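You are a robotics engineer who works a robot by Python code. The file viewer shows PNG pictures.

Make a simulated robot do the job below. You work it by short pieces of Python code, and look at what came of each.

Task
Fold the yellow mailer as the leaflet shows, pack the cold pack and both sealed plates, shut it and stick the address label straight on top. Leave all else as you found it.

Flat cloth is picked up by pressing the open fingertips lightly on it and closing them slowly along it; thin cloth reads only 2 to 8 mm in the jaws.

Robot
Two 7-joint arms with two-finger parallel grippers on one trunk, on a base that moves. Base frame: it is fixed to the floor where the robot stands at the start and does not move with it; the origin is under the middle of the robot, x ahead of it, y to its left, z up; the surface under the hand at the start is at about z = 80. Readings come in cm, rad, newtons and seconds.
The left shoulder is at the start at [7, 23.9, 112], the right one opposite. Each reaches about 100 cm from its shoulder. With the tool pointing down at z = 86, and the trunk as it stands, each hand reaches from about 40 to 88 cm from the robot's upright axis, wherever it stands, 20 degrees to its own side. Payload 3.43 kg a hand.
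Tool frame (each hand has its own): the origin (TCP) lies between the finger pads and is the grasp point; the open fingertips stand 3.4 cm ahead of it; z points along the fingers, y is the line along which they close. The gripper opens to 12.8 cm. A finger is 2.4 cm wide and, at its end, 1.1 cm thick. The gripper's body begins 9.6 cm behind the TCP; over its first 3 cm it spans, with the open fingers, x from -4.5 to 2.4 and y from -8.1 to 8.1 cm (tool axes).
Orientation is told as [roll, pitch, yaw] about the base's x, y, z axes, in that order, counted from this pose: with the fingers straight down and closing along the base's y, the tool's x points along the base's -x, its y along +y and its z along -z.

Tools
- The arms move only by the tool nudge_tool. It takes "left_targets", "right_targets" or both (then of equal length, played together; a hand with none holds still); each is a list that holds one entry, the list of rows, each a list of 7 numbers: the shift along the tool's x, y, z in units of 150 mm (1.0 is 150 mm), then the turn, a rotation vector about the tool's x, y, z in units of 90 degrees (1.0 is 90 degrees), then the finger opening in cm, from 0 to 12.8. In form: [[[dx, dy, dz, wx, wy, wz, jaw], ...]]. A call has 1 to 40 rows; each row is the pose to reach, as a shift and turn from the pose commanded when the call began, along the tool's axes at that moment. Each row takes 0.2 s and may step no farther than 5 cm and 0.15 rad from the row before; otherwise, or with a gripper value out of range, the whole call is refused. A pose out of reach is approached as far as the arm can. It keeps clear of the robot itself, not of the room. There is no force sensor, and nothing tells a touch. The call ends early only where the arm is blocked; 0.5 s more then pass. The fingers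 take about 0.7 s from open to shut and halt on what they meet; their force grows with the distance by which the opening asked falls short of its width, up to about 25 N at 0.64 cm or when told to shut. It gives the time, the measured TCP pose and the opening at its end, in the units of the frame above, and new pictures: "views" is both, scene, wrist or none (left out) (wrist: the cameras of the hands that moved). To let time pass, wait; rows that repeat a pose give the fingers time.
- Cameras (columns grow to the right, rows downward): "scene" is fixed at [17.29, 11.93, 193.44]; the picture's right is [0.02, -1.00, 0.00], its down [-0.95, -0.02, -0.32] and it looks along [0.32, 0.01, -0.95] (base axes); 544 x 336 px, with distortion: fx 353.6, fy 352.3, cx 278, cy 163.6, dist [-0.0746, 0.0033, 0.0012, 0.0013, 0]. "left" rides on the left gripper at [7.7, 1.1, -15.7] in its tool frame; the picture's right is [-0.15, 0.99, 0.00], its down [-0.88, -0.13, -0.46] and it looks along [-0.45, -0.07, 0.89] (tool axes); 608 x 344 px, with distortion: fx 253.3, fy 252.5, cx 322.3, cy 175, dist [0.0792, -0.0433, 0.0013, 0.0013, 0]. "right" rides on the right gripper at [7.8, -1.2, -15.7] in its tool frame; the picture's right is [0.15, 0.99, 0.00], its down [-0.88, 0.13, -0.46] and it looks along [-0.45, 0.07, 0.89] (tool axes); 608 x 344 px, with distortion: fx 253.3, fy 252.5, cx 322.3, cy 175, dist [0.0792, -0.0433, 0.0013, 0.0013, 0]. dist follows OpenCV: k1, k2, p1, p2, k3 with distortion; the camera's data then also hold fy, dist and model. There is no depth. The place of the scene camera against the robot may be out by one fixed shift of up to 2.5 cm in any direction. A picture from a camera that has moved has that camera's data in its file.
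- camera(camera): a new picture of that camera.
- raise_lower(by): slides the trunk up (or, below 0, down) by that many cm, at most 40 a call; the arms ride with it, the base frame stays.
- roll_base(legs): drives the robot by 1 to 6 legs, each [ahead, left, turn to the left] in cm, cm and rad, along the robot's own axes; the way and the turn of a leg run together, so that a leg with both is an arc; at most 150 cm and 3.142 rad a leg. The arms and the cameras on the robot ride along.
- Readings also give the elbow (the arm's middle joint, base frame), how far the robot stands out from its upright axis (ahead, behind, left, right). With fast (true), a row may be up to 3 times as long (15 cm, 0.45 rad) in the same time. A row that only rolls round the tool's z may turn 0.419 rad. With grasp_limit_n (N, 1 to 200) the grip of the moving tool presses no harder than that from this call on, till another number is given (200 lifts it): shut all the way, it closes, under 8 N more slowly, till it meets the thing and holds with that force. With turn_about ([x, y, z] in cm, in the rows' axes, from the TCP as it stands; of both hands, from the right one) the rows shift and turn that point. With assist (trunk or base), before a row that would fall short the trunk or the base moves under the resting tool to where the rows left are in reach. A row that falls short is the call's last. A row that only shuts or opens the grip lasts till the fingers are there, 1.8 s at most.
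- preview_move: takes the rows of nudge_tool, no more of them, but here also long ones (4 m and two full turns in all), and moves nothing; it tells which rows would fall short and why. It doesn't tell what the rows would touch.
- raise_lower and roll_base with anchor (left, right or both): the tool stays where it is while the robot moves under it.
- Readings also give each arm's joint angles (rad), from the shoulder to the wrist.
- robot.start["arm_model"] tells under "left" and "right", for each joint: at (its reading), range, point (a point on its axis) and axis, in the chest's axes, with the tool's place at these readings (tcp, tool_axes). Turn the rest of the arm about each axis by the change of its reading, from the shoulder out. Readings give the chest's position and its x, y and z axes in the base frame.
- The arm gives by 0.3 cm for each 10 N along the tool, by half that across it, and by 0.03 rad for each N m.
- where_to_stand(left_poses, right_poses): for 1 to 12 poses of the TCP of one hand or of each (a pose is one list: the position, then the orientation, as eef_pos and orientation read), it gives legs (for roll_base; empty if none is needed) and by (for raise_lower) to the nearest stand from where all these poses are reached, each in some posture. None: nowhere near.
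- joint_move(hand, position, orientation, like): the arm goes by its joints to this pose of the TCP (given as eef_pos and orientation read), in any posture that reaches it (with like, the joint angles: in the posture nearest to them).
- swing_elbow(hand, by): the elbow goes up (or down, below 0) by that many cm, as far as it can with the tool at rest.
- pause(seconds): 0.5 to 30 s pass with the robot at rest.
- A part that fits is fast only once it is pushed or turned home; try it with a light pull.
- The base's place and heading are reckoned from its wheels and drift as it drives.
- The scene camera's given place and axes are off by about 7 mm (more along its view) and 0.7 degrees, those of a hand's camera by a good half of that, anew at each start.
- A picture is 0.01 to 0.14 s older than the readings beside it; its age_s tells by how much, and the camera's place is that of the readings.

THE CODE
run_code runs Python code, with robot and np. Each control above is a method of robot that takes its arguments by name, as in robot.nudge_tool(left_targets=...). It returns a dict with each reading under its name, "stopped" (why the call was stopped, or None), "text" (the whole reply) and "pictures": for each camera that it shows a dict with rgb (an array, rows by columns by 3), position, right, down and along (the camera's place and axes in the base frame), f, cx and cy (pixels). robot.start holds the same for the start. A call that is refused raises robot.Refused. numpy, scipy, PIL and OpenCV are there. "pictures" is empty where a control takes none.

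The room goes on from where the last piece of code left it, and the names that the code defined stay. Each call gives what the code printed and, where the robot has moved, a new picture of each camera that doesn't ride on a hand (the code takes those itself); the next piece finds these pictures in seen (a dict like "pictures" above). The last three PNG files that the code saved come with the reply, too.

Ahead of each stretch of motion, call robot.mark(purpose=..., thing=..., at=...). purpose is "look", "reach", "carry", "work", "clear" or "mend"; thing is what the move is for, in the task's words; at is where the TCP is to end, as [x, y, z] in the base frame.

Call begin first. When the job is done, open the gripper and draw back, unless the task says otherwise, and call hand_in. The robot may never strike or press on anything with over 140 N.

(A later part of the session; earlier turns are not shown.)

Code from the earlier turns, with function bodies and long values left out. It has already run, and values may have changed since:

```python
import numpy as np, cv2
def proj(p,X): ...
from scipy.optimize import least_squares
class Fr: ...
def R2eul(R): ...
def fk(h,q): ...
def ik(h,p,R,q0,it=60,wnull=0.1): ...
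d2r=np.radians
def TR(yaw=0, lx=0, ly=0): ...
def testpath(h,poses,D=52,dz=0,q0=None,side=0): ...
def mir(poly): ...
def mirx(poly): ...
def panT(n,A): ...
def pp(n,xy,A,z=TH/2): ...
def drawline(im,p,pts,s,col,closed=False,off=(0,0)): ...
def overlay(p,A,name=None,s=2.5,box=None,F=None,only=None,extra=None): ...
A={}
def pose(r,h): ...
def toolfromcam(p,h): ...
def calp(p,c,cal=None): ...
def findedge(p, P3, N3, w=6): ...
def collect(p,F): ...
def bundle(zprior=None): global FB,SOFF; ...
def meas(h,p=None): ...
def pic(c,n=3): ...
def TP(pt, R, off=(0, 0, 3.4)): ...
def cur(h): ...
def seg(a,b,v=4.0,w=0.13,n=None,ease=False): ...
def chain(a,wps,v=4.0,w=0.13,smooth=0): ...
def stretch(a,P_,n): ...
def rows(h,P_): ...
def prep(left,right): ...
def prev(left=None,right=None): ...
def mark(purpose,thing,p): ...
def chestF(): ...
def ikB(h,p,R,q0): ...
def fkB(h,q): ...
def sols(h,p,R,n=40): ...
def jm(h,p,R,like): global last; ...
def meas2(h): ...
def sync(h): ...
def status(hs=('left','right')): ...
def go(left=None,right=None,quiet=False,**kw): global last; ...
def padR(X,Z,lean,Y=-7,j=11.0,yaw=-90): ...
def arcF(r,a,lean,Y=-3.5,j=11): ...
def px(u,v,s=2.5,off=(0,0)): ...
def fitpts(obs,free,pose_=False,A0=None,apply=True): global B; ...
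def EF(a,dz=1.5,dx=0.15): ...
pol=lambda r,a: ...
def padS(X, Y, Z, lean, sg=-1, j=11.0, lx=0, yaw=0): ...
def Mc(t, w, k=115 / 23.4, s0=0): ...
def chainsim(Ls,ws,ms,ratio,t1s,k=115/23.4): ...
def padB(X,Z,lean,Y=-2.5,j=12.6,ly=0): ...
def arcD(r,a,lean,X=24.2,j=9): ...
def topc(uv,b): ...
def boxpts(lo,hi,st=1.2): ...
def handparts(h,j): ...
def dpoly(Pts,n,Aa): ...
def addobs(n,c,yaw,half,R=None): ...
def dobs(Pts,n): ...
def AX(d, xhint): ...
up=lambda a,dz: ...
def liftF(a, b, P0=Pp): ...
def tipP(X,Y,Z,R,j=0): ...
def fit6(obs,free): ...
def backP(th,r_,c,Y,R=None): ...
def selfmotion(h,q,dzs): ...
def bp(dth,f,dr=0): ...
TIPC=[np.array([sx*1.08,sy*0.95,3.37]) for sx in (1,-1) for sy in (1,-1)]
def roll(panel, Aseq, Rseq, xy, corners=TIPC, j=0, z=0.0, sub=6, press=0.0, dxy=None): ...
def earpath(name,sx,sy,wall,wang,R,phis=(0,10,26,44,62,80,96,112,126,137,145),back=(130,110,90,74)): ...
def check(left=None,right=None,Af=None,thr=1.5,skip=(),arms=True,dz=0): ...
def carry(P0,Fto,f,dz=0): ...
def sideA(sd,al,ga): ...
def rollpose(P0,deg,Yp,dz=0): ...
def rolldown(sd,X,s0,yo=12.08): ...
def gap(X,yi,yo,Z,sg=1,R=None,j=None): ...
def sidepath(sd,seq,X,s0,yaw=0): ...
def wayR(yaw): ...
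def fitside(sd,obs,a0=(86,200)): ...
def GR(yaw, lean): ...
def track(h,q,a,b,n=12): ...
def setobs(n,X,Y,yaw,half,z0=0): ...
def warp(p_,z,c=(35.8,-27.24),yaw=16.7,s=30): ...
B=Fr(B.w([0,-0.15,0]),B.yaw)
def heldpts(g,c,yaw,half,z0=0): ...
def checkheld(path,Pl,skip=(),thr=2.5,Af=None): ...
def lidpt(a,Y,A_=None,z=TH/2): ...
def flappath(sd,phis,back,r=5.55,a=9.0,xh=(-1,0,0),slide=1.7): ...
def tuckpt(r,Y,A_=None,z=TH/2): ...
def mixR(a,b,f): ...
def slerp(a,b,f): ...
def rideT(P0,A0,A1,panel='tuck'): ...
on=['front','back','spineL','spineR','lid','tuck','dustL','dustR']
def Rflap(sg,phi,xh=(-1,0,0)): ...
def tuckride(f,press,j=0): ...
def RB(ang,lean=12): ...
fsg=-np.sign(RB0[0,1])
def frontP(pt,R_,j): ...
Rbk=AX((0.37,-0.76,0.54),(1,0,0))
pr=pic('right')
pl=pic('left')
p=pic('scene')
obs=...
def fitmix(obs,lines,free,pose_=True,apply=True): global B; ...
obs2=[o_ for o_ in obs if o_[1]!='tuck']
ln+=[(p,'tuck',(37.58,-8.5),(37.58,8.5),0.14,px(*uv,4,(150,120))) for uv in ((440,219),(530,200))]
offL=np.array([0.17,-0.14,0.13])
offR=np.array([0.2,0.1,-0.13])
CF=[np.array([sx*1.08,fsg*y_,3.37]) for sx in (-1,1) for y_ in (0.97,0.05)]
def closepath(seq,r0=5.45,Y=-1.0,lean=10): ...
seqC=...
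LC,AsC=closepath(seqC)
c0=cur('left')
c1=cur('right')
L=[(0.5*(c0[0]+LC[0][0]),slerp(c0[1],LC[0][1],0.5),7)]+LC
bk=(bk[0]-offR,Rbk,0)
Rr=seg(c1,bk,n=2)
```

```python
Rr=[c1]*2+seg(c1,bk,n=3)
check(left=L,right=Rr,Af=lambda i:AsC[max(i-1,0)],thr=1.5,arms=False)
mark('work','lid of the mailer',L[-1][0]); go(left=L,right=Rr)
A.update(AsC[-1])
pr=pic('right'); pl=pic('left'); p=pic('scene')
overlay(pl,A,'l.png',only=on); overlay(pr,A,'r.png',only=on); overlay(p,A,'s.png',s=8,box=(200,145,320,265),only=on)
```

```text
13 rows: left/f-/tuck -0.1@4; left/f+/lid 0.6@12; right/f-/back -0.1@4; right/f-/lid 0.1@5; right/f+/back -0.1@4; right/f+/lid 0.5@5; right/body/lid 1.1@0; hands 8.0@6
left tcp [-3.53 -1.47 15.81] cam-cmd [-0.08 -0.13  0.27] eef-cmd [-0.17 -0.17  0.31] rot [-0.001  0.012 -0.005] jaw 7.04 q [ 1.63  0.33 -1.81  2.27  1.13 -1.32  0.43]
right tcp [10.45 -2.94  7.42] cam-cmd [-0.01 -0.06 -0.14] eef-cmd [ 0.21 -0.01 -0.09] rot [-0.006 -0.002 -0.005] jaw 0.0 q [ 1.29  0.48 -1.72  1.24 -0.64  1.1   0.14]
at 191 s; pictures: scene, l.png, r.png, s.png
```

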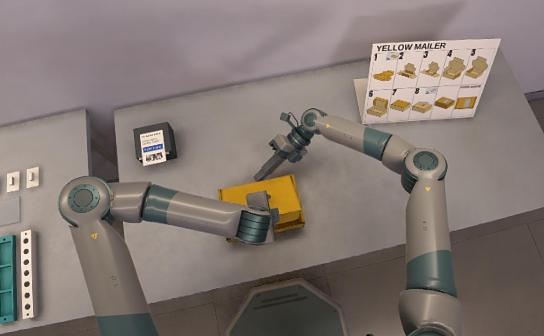

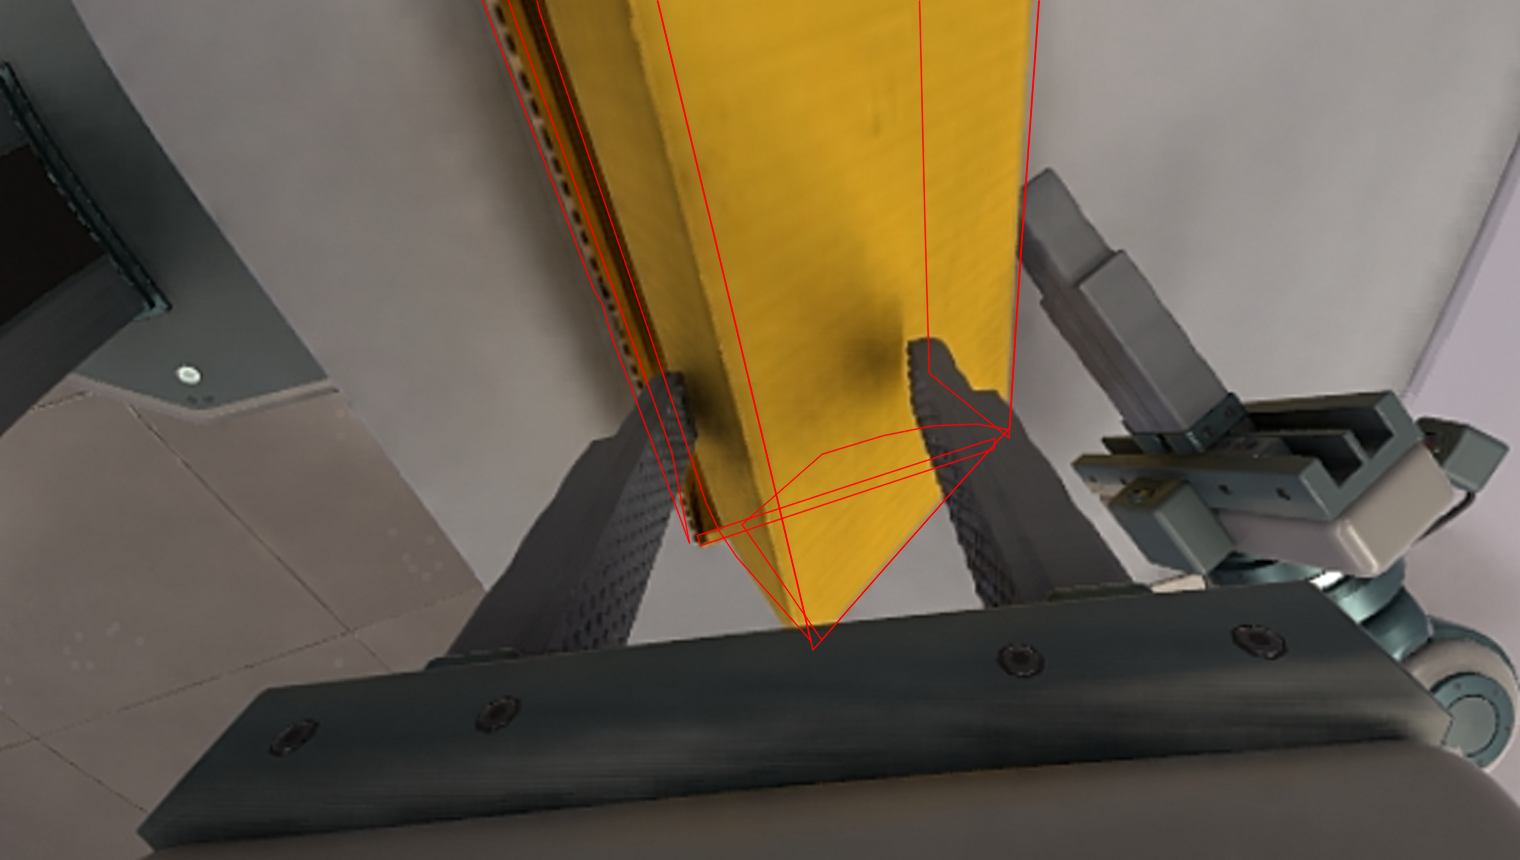

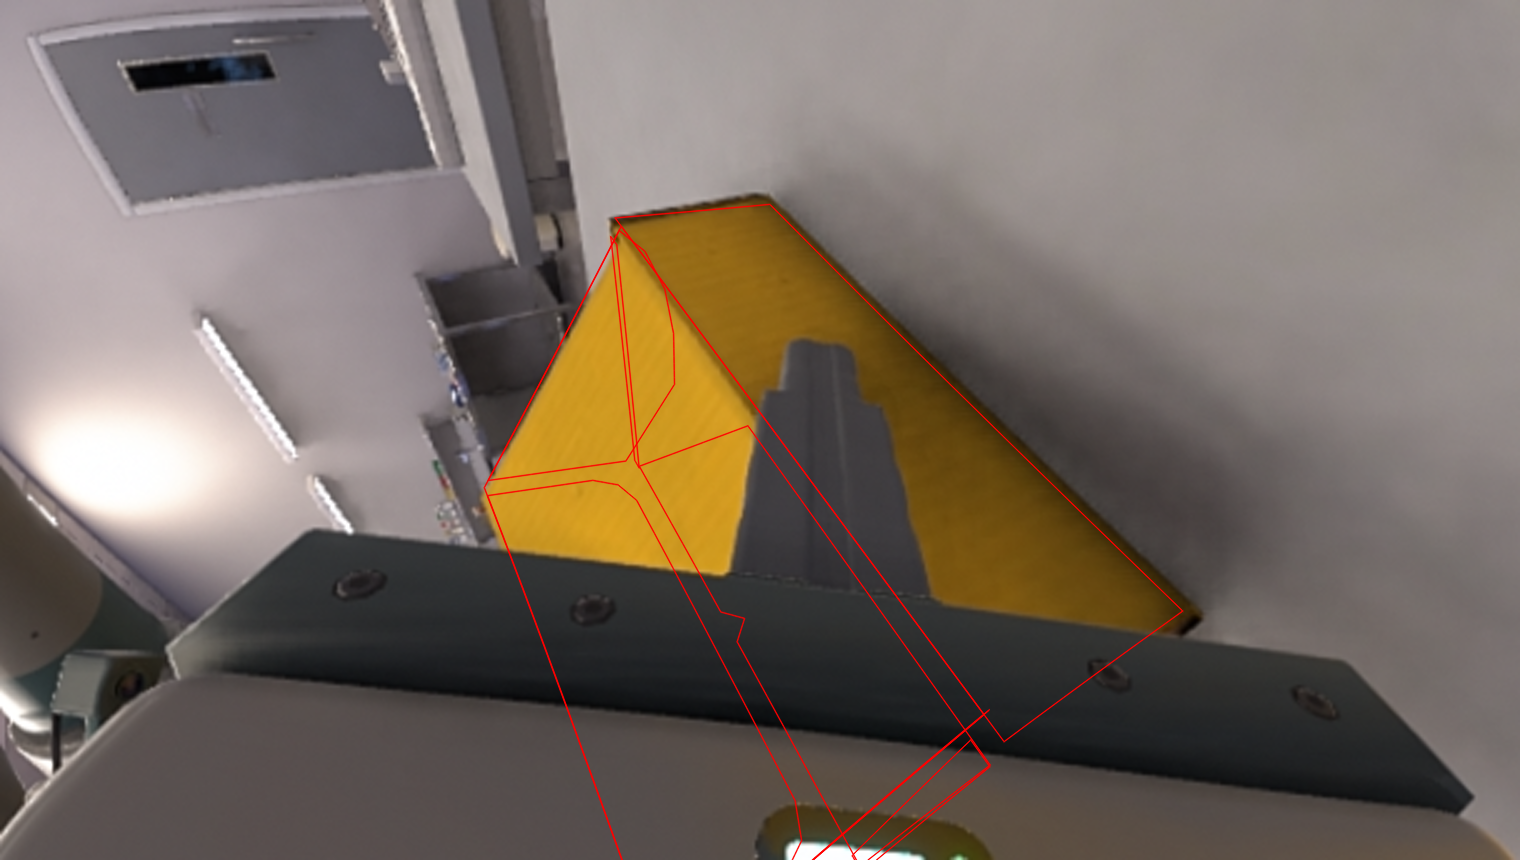

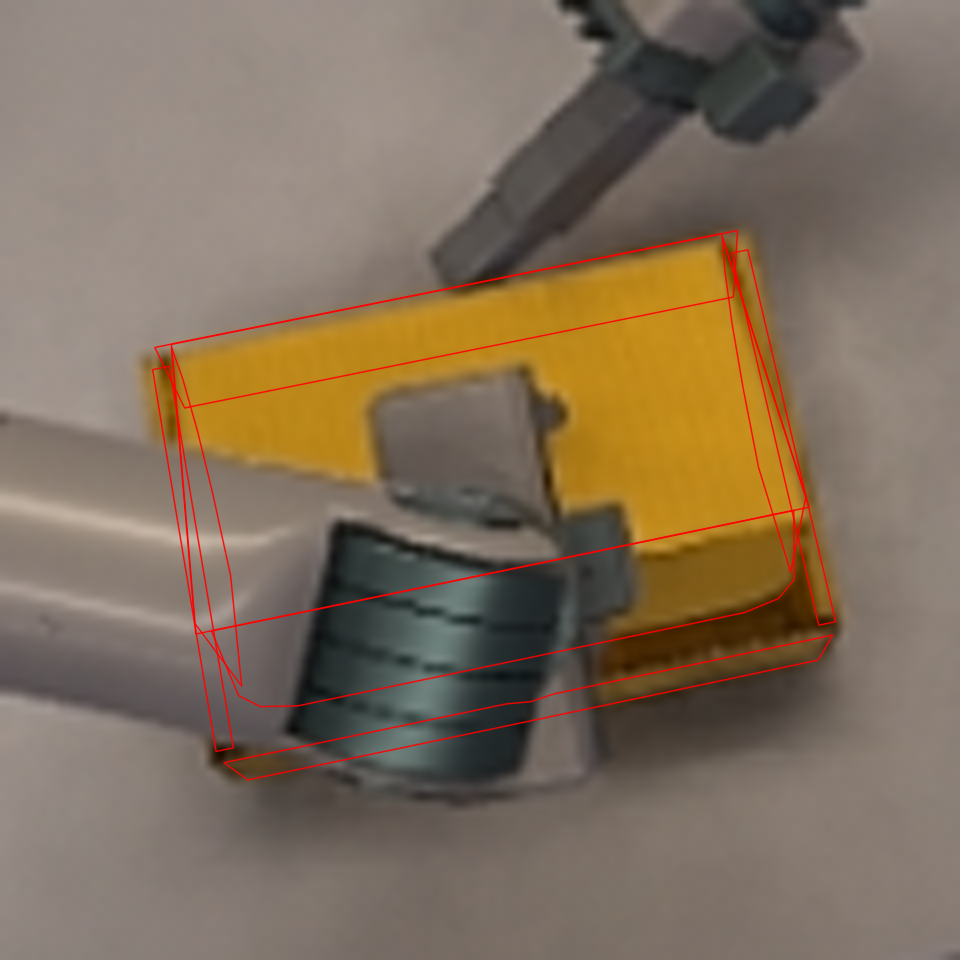

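```python
so=(200,145)
ln=[(pl,'tuck',(37.58,-8.5),(37.58,8.5),0.05,px(*uv)) for uv in ((552,10),(601,160),(657,330))]+[(pl,'lid',(30.62,-11),(30.62,11),0.0,px(*uv)) for uv in ((632,10),(690,235),(740,430),(790,622))]
ln+=[(pl,'lid',(15.22,-11),(15.22,11),0.0,px(*uv)) for uv in ((1031,10),(1021,170),(1008,380))]+[(pl,'front',(-15.27,-11.6),(-15.27,11.6),0.14,px(*uv)) for uv in ((503,18),(563,190),(698,540))]
ln+=[(p,'tuck',(37.58,-8.5),(37.58,8.5),0.05,px(*uv,8,so)) for uv in ((650,630),(740,611))]+[(p,'lid',(30.62,-11),(30.62,11),0.0,px(*uv,8,so)) for uv in ((650,555),(780,527))]
ln+=[(p,'front',(-15.27,-11.6),(-15.27,11.6),0.14,px(*uv,8,so)) for uv in ((650,672),(800,638))]
obs2=[(pr,'sideL',(7.94,12.1),px(768,194)),(pr,'sideR',(7.94,-12.1),px(1201,614)),(pr,'lid',(30.6,11.2),px(481,499)),(pl,'front',(-15.27,-11.8),px(699,541)),(p,'sideL',(-7.94,19.52),px(213,752,8,so)),(p,'sideR',(-7.94,-19.52),px(834,620,8,so)),(p,'sideL',(7.94,19.52),px(146,360,8,so)),(p,'sideR',(7.94,-19.52),px(746,234,8,so))]
fitmix(obs2,ln,['back','lid','tuck','front'])
x,R=meas2('left'); x=B.b(x); R=B.R.T@R
print('T',np.round(tuckpt(7.03,0,A,0),2),'C',np.round(tuckpt(0,0),2),'wall top inner',np.round(pp('front',(-15.27,0),A,0.28),2))
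for s_ in (fsg,-fsg):
    t_=x+R@[0,s_*7.04/2,3.4]; print('pad edge',np.round(t_,2))
    for n_ in ('tuck','lid'):
        Rp_,t0_=panT(n_,A); print('  ',n_,np.round((t_-t0_)@Rp_,2))
x,R=meas2('right'); x=B.b(x); R=B.R.T@R; Rp_,t0_=panT('back',A); print('stop gap',np.round([((x+R@c_-t0_)@Rp_) for c_ in TIPC],2))
overlay(pl,A,'l.png',only=on)
```

```text
{'back': 91.88, 'lid': 56.27, 'tuck': 111.34, 'front': 88.02, 'dx': 0.41, 'dy': -0.13, 'dyaw': 0.04} res [-0.9 -0.4 -0.6  0.4  1.9 -2.3 -0.6  1.2  0.8 -0.2  0.6  0.   0.8 -1.4
 -0.  -0.6  0.3  0.  -0.1  0.5 -0.2 -0.8 -0.7  0.4  0.6  0.6  0.2 -1.4
  0.8 -0.7 -0.7 -0.3 -0.2 -1.  -0.7]
T [-6.83  0.    8.78] C [-5.41  0.   15.66] wall top inner [-7.93  0.    7.6 ]
pad edge [-6.41 -1.93 11.62]
   tuck [34.7  -1.93 -0.11]
   lid [29.27 -1.93  4.1 ]
pad edge [ 0.34 -1.97 13.6 ]
   tuck [31.52 -1.97  6.17]
   lid [24.57 -1.97 -1.15]
stop gap [[ 1.219e+01 -4.800e-01 -2.090e+00]
 [ 1.374e+01  6.200e-01 -2.150e+00]
 [ 1.272e+01 -1.120e+00 -1.000e-01]
 [ 1.426e+01 -1.000e-02 -1.500e-01]]
at 191 s; pictures: l.png
```

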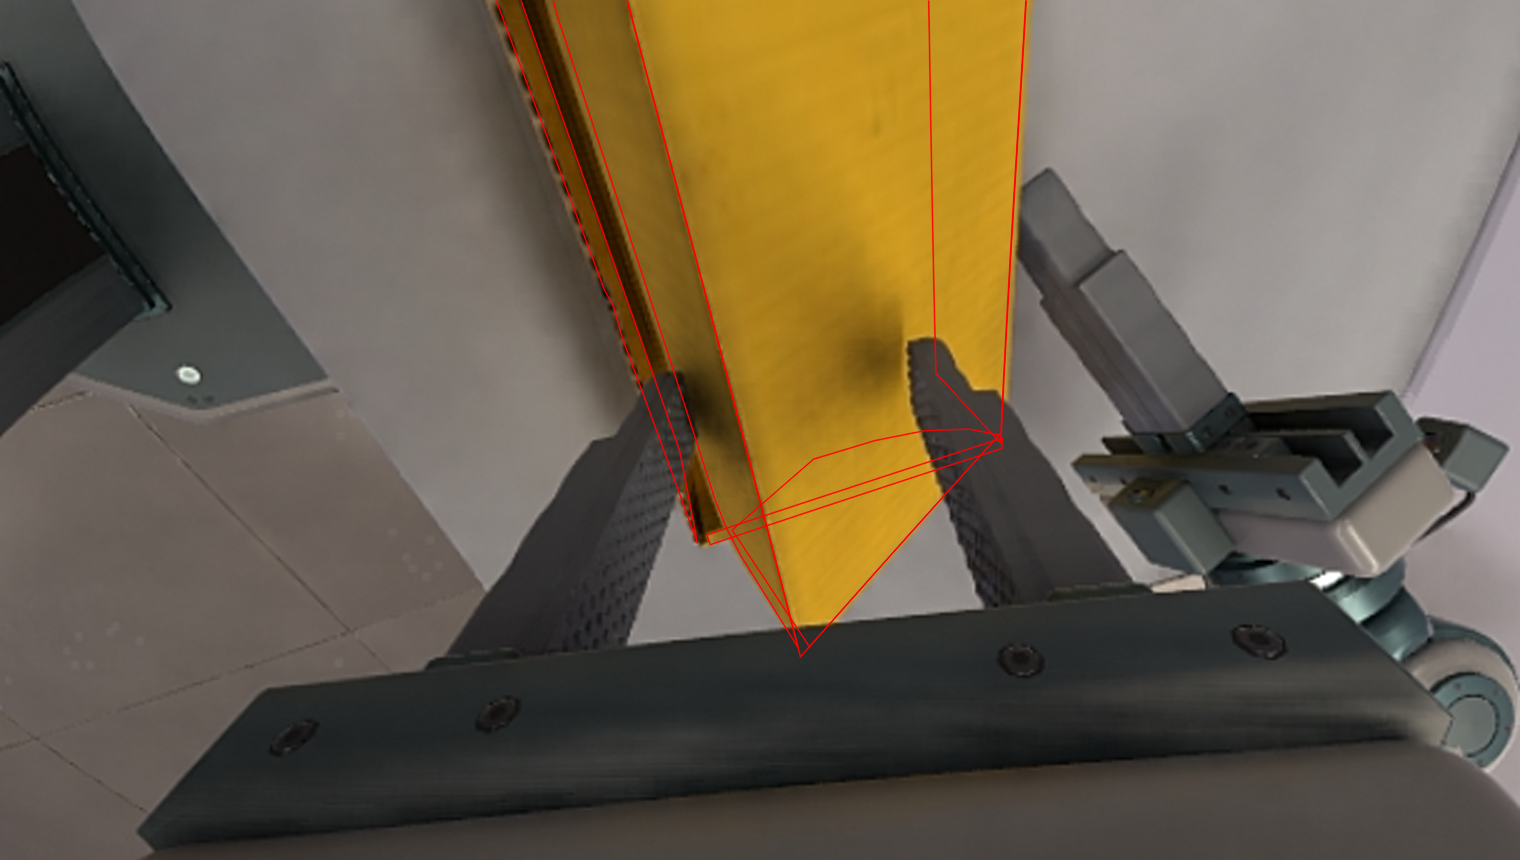

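```python
from scipy.optimize import brentq
c0=cur('left'); x,R=meas2('left'); x=B.b(x); R=B.R.T@R
off0=x-c0[0]; print(off0)
def phi_for(th,Tx): return brentq(lambda f: tuckpt(7.03,0,dict(A,lid=th,tuck=f),0)[0]-Tx,80,130)
ths=[A['lid'],59.5,62.5,65.3,67.3]; Txs=[-6.83,-6.95,-7.05,-7.15,-7.25]
As=[{'lid':t,'tuck':phi_for(t,tx)} for t,tx in zip(ths,Txs)]; ds=[107,106.6,106.1,105.5,105]
Rs=[RB(d_,10) for d_ in ds]
cF=min(CF,key=lambda c_:(Rs[0]@c_)@(-panT('tuck',A)[0][:,2])); Rp_,t0_=panT('tuck',A); xy=((x+R@(cF+[0,fsg*3.5,0])-t0_)@Rp_)[:2]; print(xy)
P1=roll('tuck',As,Rs,xy,corners=CF); P1=[(p_-R_@[0,fsg*3.5,0],R_,7) for p_,R_,_ in P1]
sh=c0[0]-P1[0][0]; print('shift',sh)
L1=[(p_+sh,R_,j_) for p_,R_,j_ in P1[1:]]
CR=[np.array([sx*1.08,-fsg*y_,3.37]) for sx in (-1,1) for y_ in (0.97,0.05)]
a1=dict(A,**As[-1]); Rp_,t0_=panT('lid',a1); pe,Re,_=P1[-1]
loc=np.array([((pe+Re@(c_+[0,-fsg*3.5,0])-t0_)@Rp_) for c_ in CR]); print(np.round(loc,2)); k=np.argmax(loc[:,2]); xyl=loc[k,:2]
th_end=180-A['back']+1.1
seq=[(67.3,105,7,0.05),(68.3,104,7.6,0.12),(70.5,102.5,8.2,0.2),(74.5,100.5,8.2,0.25),(79.5,98.3,8.2,0.28),(84.5,96.3,8.2,0.3),(th_end-1.2,95.3,8.2,0.3),(th_end,95,8.2,0.33)]
P2=roll('lid',[{'lid':s_[0]} for s_ in seq],[RB(s_[1],10) for s_ in seq],xyl,corners=CR)
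L2=[(p_+R_@[0,fsg*s_[2]/2,0]-offL-[0,0,s_[3]],R_,s_[2]) for (p_,R_,_),s_ in zip(P2,seq)][1:]
L=L1+L2
AsF=As[1:]+[{'lid':s_[0],'tuck':phi_for(s_[0],-7.7)} for s_ in seq[1:]]
for (p_,R_,j_),Aa in zip(L,AsF):
    a_=dict(A,**Aa); print({k_:round(v_,1) for k_,v_ in Aa.items()},np.round(p_+offL+R_@[0,fsg*j_/2,3.4],2),np.round(p_+offL+R_@[0,-fsg*j_/2,3.4],2),'T',np.round(tuckpt(7.03,0,a_,0),2))
check(left=[(a+offL,b,c) for a,b,c in L],Af=lambda i:AsF[i],thr=1.5); prev(left=L)
```

```text
[-0.11504241 -0.14547138  0.28334247]
[34.85582146 -0.85975167]
tuck end contact [34.9 -0.9]
shift [ 0.10565866  0.1343755  -0.29987328]
[[23.1  -2.99 -0.71]
 [23.84 -2.99 -0.17]
 [22.88 -0.86 -0.4 ]
 [23.62 -0.86  0.13]]
lid end contact [23.6 -0.9]
{'lid': 59.5, 'tuck': 110.7} [-6.3  -1.93 10.67] [ 0.41 -1.93 12.67] T [-6.95  0.    7.97]
{'lid': 62.5, 'tuck': 109.9} [-6.5  -1.93  9.93] [ 0.23 -1.93 11.87] T [-7.05  0.    7.23]
{'lid': 65.3, 'tuck': 108.8} [-6.68 -1.93  9.23] [ 0.07 -1.93 11.1 ] T [-7.15  0.    6.52]
{'lid': 67.3, 'tuck': 107.6} [-6.81 -1.93  8.73] [-0.05 -1.93 10.54] T [-7.25  0.    6.02]
{'lid': 68.3, 'tuck': 103.6} [-7.7  -1.93  8.75] [-0.33 -1.93 10.59] T [-7.7   0.    5.81]
{'lid': 70.5, 'tuck': 103.0} [-8.44 -1.93  8.43] [-0.43 -1.93 10.21] T [-7.7   0.    5.23]
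{'lid': 74.5, 'tuck': 101.3} [-8.66 -1.93  8.11] [-0.6  -1.93  9.6 ] T [-7.7   0.    4.18]
{'lid': 79.5, 'tuck': 98.4} [-8.86 -1.93  7.68] [-0.74 -1.93  8.86] T [-7.7   0.    2.86]
{'lid': 84.5, 'tuck': 94.6} [-8.98 -1.93  7.22] [-0.83 -1.93  8.12] T [-7.7   0.    1.54]
{'lid': np.float64(88.0), 'tuck': 91.3} [-9.01 -1.93  6.85] [-0.85 -1.93  7.61] T [-7.7  0.   0.6]
{'lid': np.float64(89.2), 'tuck': 90.1} [-9.02 -1.93  6.69] [-0.85 -1.93  7.4 ] T [-7.7   0.    0.28]
11 rows: left/f-/front 0.5@6; left/f-/lid 1.1@3; left/f-/tuck -0.1@2; left/f+/lid -0.1@10; right/f-/back 0.0@0; right/f-/lid 0.5@3; right/f+/back -0.0@0; right/f+/lid 0.9@3; hands 7.6@10
left q end [ 1.53  0.35 -1.83  2.15  1.25 -1.22  0.29] min [ 1.53  0.33 -1.84  2.15  1.09 -1.31  0.29] max [ 1.61  0.35 -1.82  2.26  1.25 -1.22  0.43]
11 rows; every row is in reach
at 191 s; pictures: scene
```

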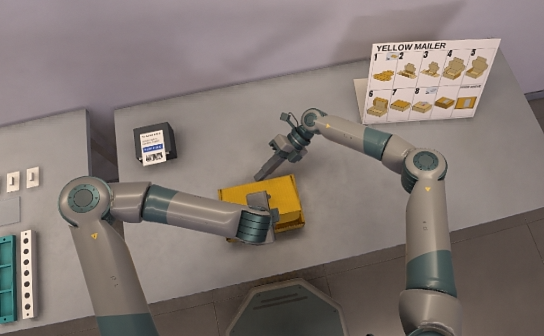

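```python
jj=[7,7.7,8.5,9.0,9.0,9.0,9.0,9.0]
L2=[(p_+R_@[0,fsg*j_/2,0]-offL-[0,0,s_[3]],R_,j_) for (p_,R_,_),s_,j_ in zip(P2,seq,jj)][1:]
L=L1+L2
check(left=[(a+offL,b,c) for a,b,c in L],Af=lambda i:dict(AsF[i],front=85),thr=1.5,arms=False)
mark('work','lid of the mailer',L[-1][0]); go(left=L)
A.update(back=90,lid=90,tuck=90)
pr=pic('right'); pl=pic('left'); p=pic('scene')
on2=['front','back','spineL','spineR','lid']
overlay(pl,A,'l.png',only=on2); overlay(pr,A,'r.png',only=on2); overlay(p,A,'s.png',s=8,box=(200,145,320,265),only=[])
```

```text
11 rows: left/f-/front 0.5@5; left/f-/lid 1.1@3; left/f-/tuck -0.1@2; left/f+/lid -0.1@10; right/f-/back 0.0@0; right/f-/lid 0.5@3; right/f+/back -0.0@0; right/f+/lid 0.9@3; hands 7.6@10
left tcp [-5.71 -1.36 10.67] cam-cmd [ 0.09 -0.17  0.45] eef-cmd [ 0.08 -0.1   0.52] rot [-0.002 -0.004 -0.004] jaw 9.04 q [ 1.53  0.34 -1.83  2.17  1.24 -1.23  0.32]
right tcp [ 9.99 -2.79  7.43] cam-cmd [-0.06 -0.04 -0.12] eef-cmd [ 0.12  0.14 -0.07] rot [-0.007 -0.002 -0.004] jaw 0.0 q [ 1.3   0.48 -1.72  1.24 -0.64  1.1   0.14]
at 193 s; pictures: scene, l.png, r.png, s.png
```

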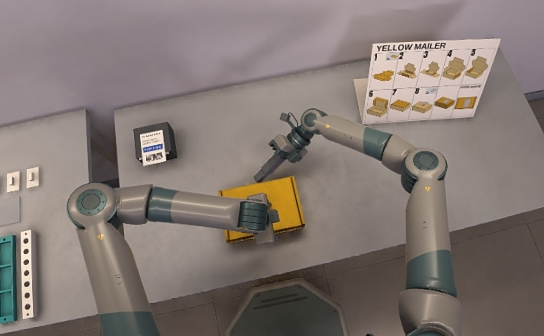

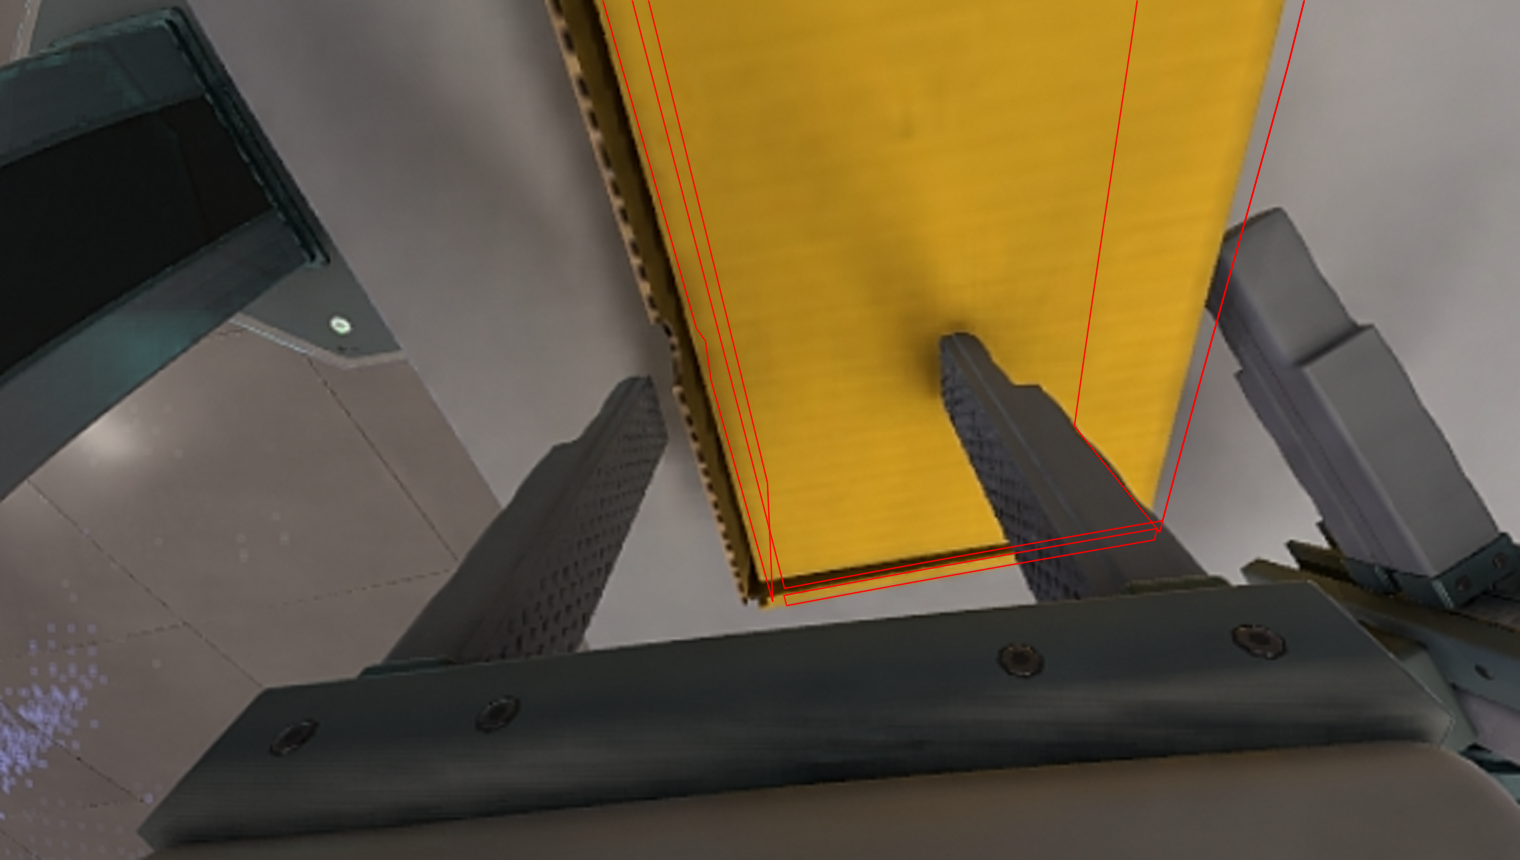

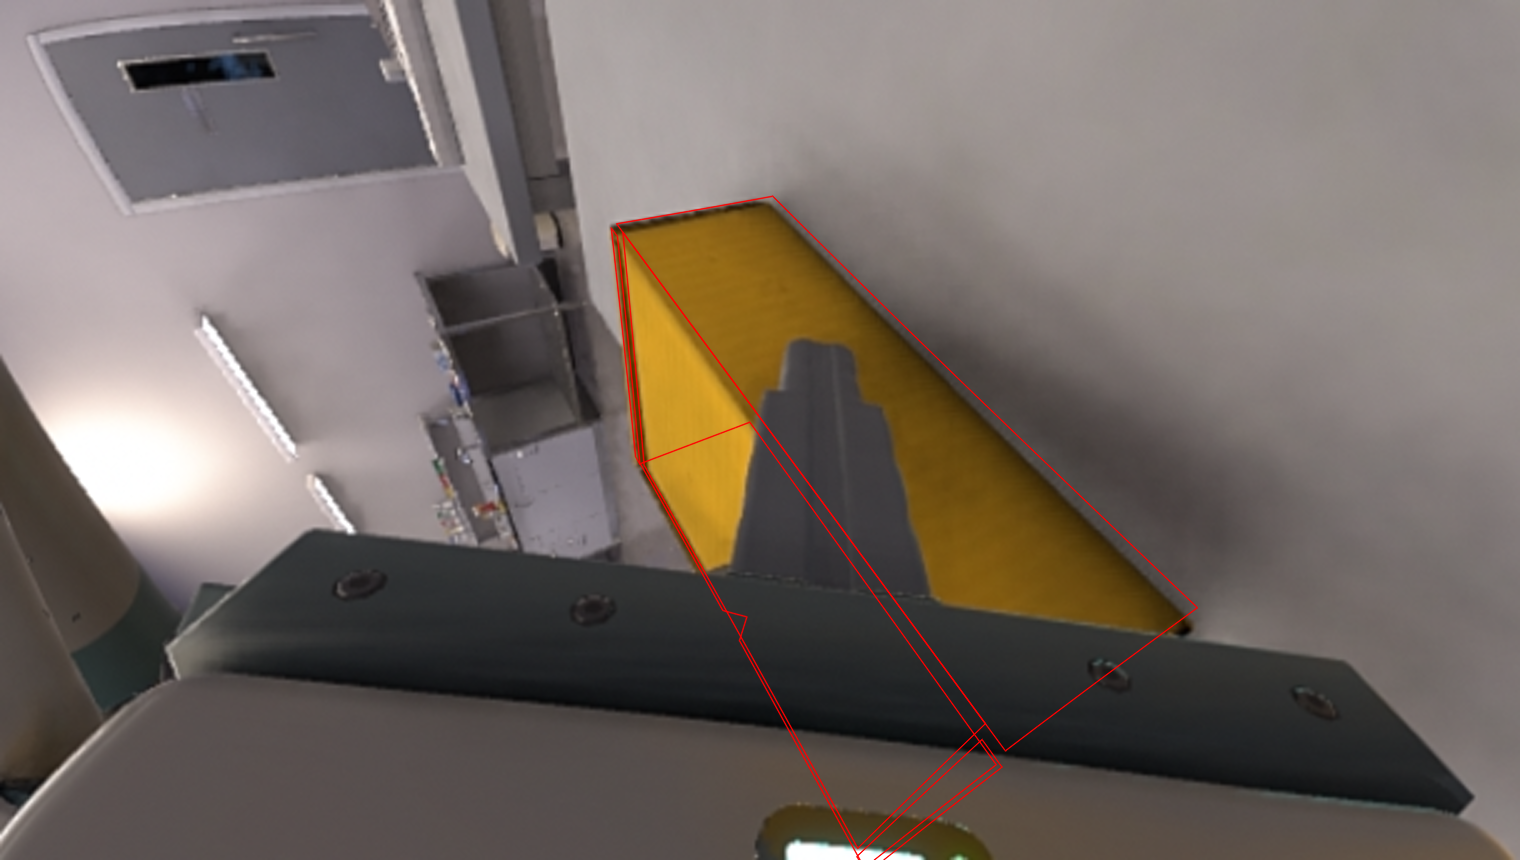

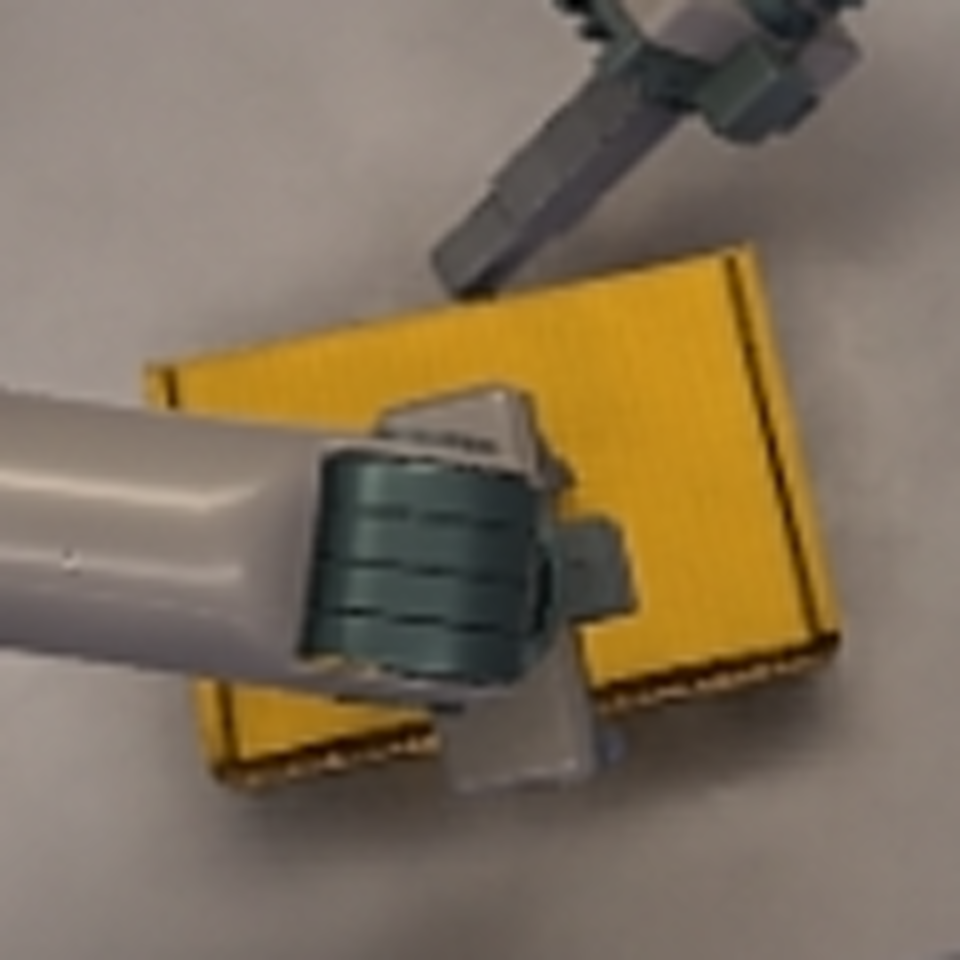

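```python
ln=[(pl,'lid',(30.62,-11),(30.62,11),0.0,px(*uv)) for uv in ((600,12),(668,260),(750,550))]
ln+=[(pl,'lid',(15.22,-11),(15.22,11),0.0,px(*uv)) for uv in ((1281,10),(1228,225),(1160,490))]+[(pl,'front',(-15.27,-11.6),(-15.27,11.6),0.14,px(*uv)) for uv in ((558,18),(625,225),(715,500))]
ln+=[(p,'lid',(30.62,-11),(30.62,11),0.0,px(*uv,8,so)) for uv in ((300,748),(700,659))]+[(p,'front',(-15.27,-11.6),(-15.27,11.6),0.14,px(*uv,8,so)) for uv in ((350,759),(720,675))]
ln+=[(p,'lid',(15.22,-11),(15.22,11),0.0,px(*uv,8,so)) for uv in ((260,345),(650,264))]
obs2=[(pr,'sideL',(7.94,12.1),px(770,202)),(pr,'sideR',(7.94,-12.1),px(1191,627)),(pr,'sideL',(7.94,19.6),px(612,228)),(pl,'sideR',(-7.94,-19.52),px(762,609)),(pl,'lid',(30.6,-11.1),px(760,581)),(p,'sideL',(-7.94,19.52),px(213,766,8,so)),(p,'sideR',(-7.94,-19.52),px(836,632,8,so)),(p,'sideL',(7.94,19.52),px(147,368,8,so)),(p,'sideR',(7.94,-19.52),px(749,244,8,so))]
fitmix(obs2,ln,['back','lid','front'])
x,R=meas2('left'); x=B.b(x); R=B.R.T@R
print('C',np.round(tuckpt(0,0),2),'wall top outer',np.round(pp('front',(-15.27,0),A,0),2))
print('rear corners',np.round([x+R@(c_+[0,-fsg*4.52,0]) for c_ in CR],2)); print('front corners',np.round([x+R@(c_+[0,fsg*4.52,0]) for c_ in CF],2))
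x,R=meas2('right'); x=B.b(x); R=B.R.T@R; Rp_,t0_=panT('back',A); print('stop gap',np.round([((x+R@c_-t0_)@Rp_)[2] for c_ in TIPC],2))
overlay(pl,A,'l.png',only=on2)
```

```text
{'back': 91.71, 'lid': 90.2, 'front': 83.88, 'dx': -0.52, 'dy': -0.01, 'dyaw': -0.34} res [-1.6 -0.2 -0.2 -0.5 -1.   0.6 -0.   0.   1.   0.6  0.9 -0.4  0.6  0.4
  1.  -1.   0.2 -0.1 -0.3 -1.3 -1.   0.4  1.7  2.4 -0.3 -0.1  1.  -0.6
  0.3 -0.5  0.5  0.2  0.8]
C [-7.68  0.    7.09] wall top outer [-8.74  0.    7.54]
rear corners [[ 0.58 -3.    8.08]
 [-0.34 -3.01  8.  ]
 [ 0.61 -0.88  7.7 ]
 [-0.31 -0.88  7.62]]
front corners [[-10.36  -3.03   7.08]
 [ -9.44  -3.03   7.16]
 [-10.33  -0.91   6.7 ]
 [ -9.41  -0.91   6.79]]
stop gap [-2.54 -2.58 -0.55 -0.59]
at 193 s; pictures: l.png
```

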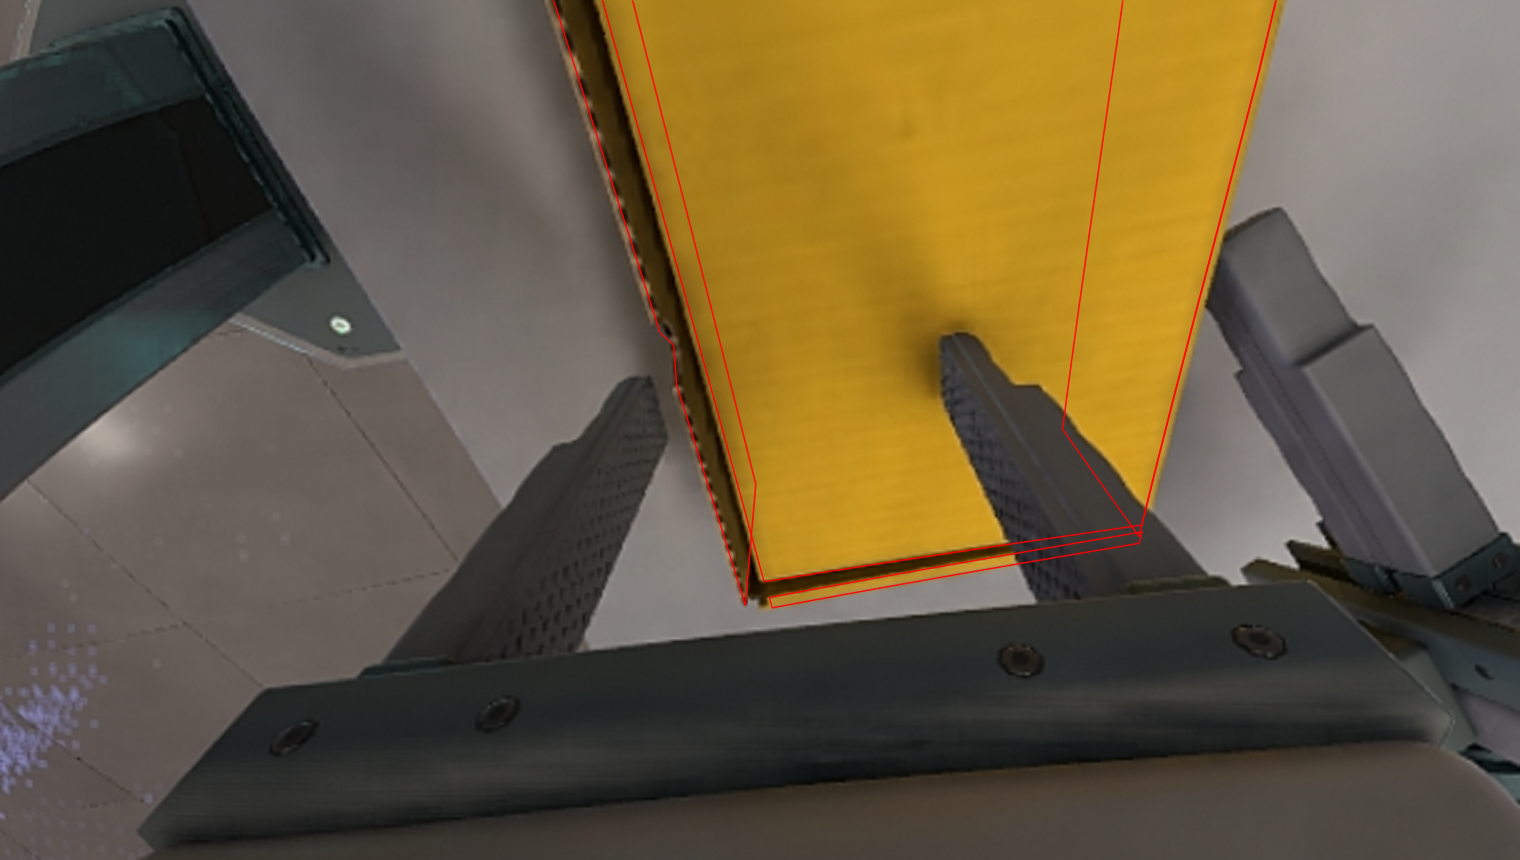

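```python
c0=cur('left'); cr=np.array([-1.08,-fsg*0.05,3.37]); cr=min(CR,key=lambda c_:(c0[1]@c_)[2]+0.001*abs(c_[1]))
rp=c0[0]+c0[1]@(cr+[0,-fsg*4.5,0])
def rearP(pt,d_,j_): R_=RB(d_,10); return (pt-R_@(cr+[0,-fsg*j_/2,0]),R_,j_)
L=[rearP(rp,97,9.0),rearP(rp,98.5,8.5),rearP(rp,99,8.0),rearP(rp,99,7.55),rearP(rp,99,7.55)]
L=[(a,b,j_) for (a,b,_),j_ in zip(L,[9.0,9.0,8.5,8.0,7.55])]
L+=[rearP(rp+[0,0,0.3],99,8.4),rearP(rp+[0,0,1.4],100,8.8),rearP(rp+[0,0,3.6],103,8.8)]
for p_,R_,j_ in L: print(np.round(p_+R_@[0,fsg*j_/2,3.4],2),np.round(p_+R_@[0,-fsg*j_/2,3.4],2))
mark('work','front wall of the mailer',L[4][0]); go(left=L)
pr=pic('right'); pl=pic('left'); p=pic('scene')
A.update(front=89,back=91,lid=89)
overlay(pl,A,'l.png',only=on2); overlay(pr,A,'r.png',only=[],s=5,box=(200,60,500,260)); overlay(p,A,'s.png',s=8,box=(200,145,320,265),only=[])
```

```text
[-9.43 -1.78  6.17] [-0.5  -1.78  7.27]
[-9.16 -1.78  5.98] [-0.25 -1.78  7.31]
[-8.65 -1.78  5.98] [-0.26 -1.78  7.31]
[-8.18 -1.78  6.05] [-0.28 -1.78  7.3 ]
[-7.96 -1.78  6.09] [-0.5  -1.78  7.27]
[-8.8  -1.78  6.25] [-0.5  -1.78  7.57]
[-9.17 -1.78  7.14] [-0.51 -1.78  8.67]
[-9.09 -1.78  8.88] [-0.51 -1.78 10.86]
left tcp [-5.45 -1.41 13.32] cam-cmd [ 0.11 -0.22  0.19] eef-cmd [ 0.05 -0.15  0.29] rot [-0.003  0.008  0.001] jaw 8.82 q [ 1.59  0.32 -1.83  2.28  1.14 -1.3   0.45]
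right tcp [10.62 -2.7   7.58] cam-cmd [ 0.03 -0.01  0.03] eef-cmd [ 0.14  0.13 -0.09] rot [-0.004 -0.    -0.002] jaw 0.0 q [ 1.3   0.48 -1.72  1.24 -0.64  1.1   0.14]
at 195 s; pictures: scene, l.png, r.png, s.png
```

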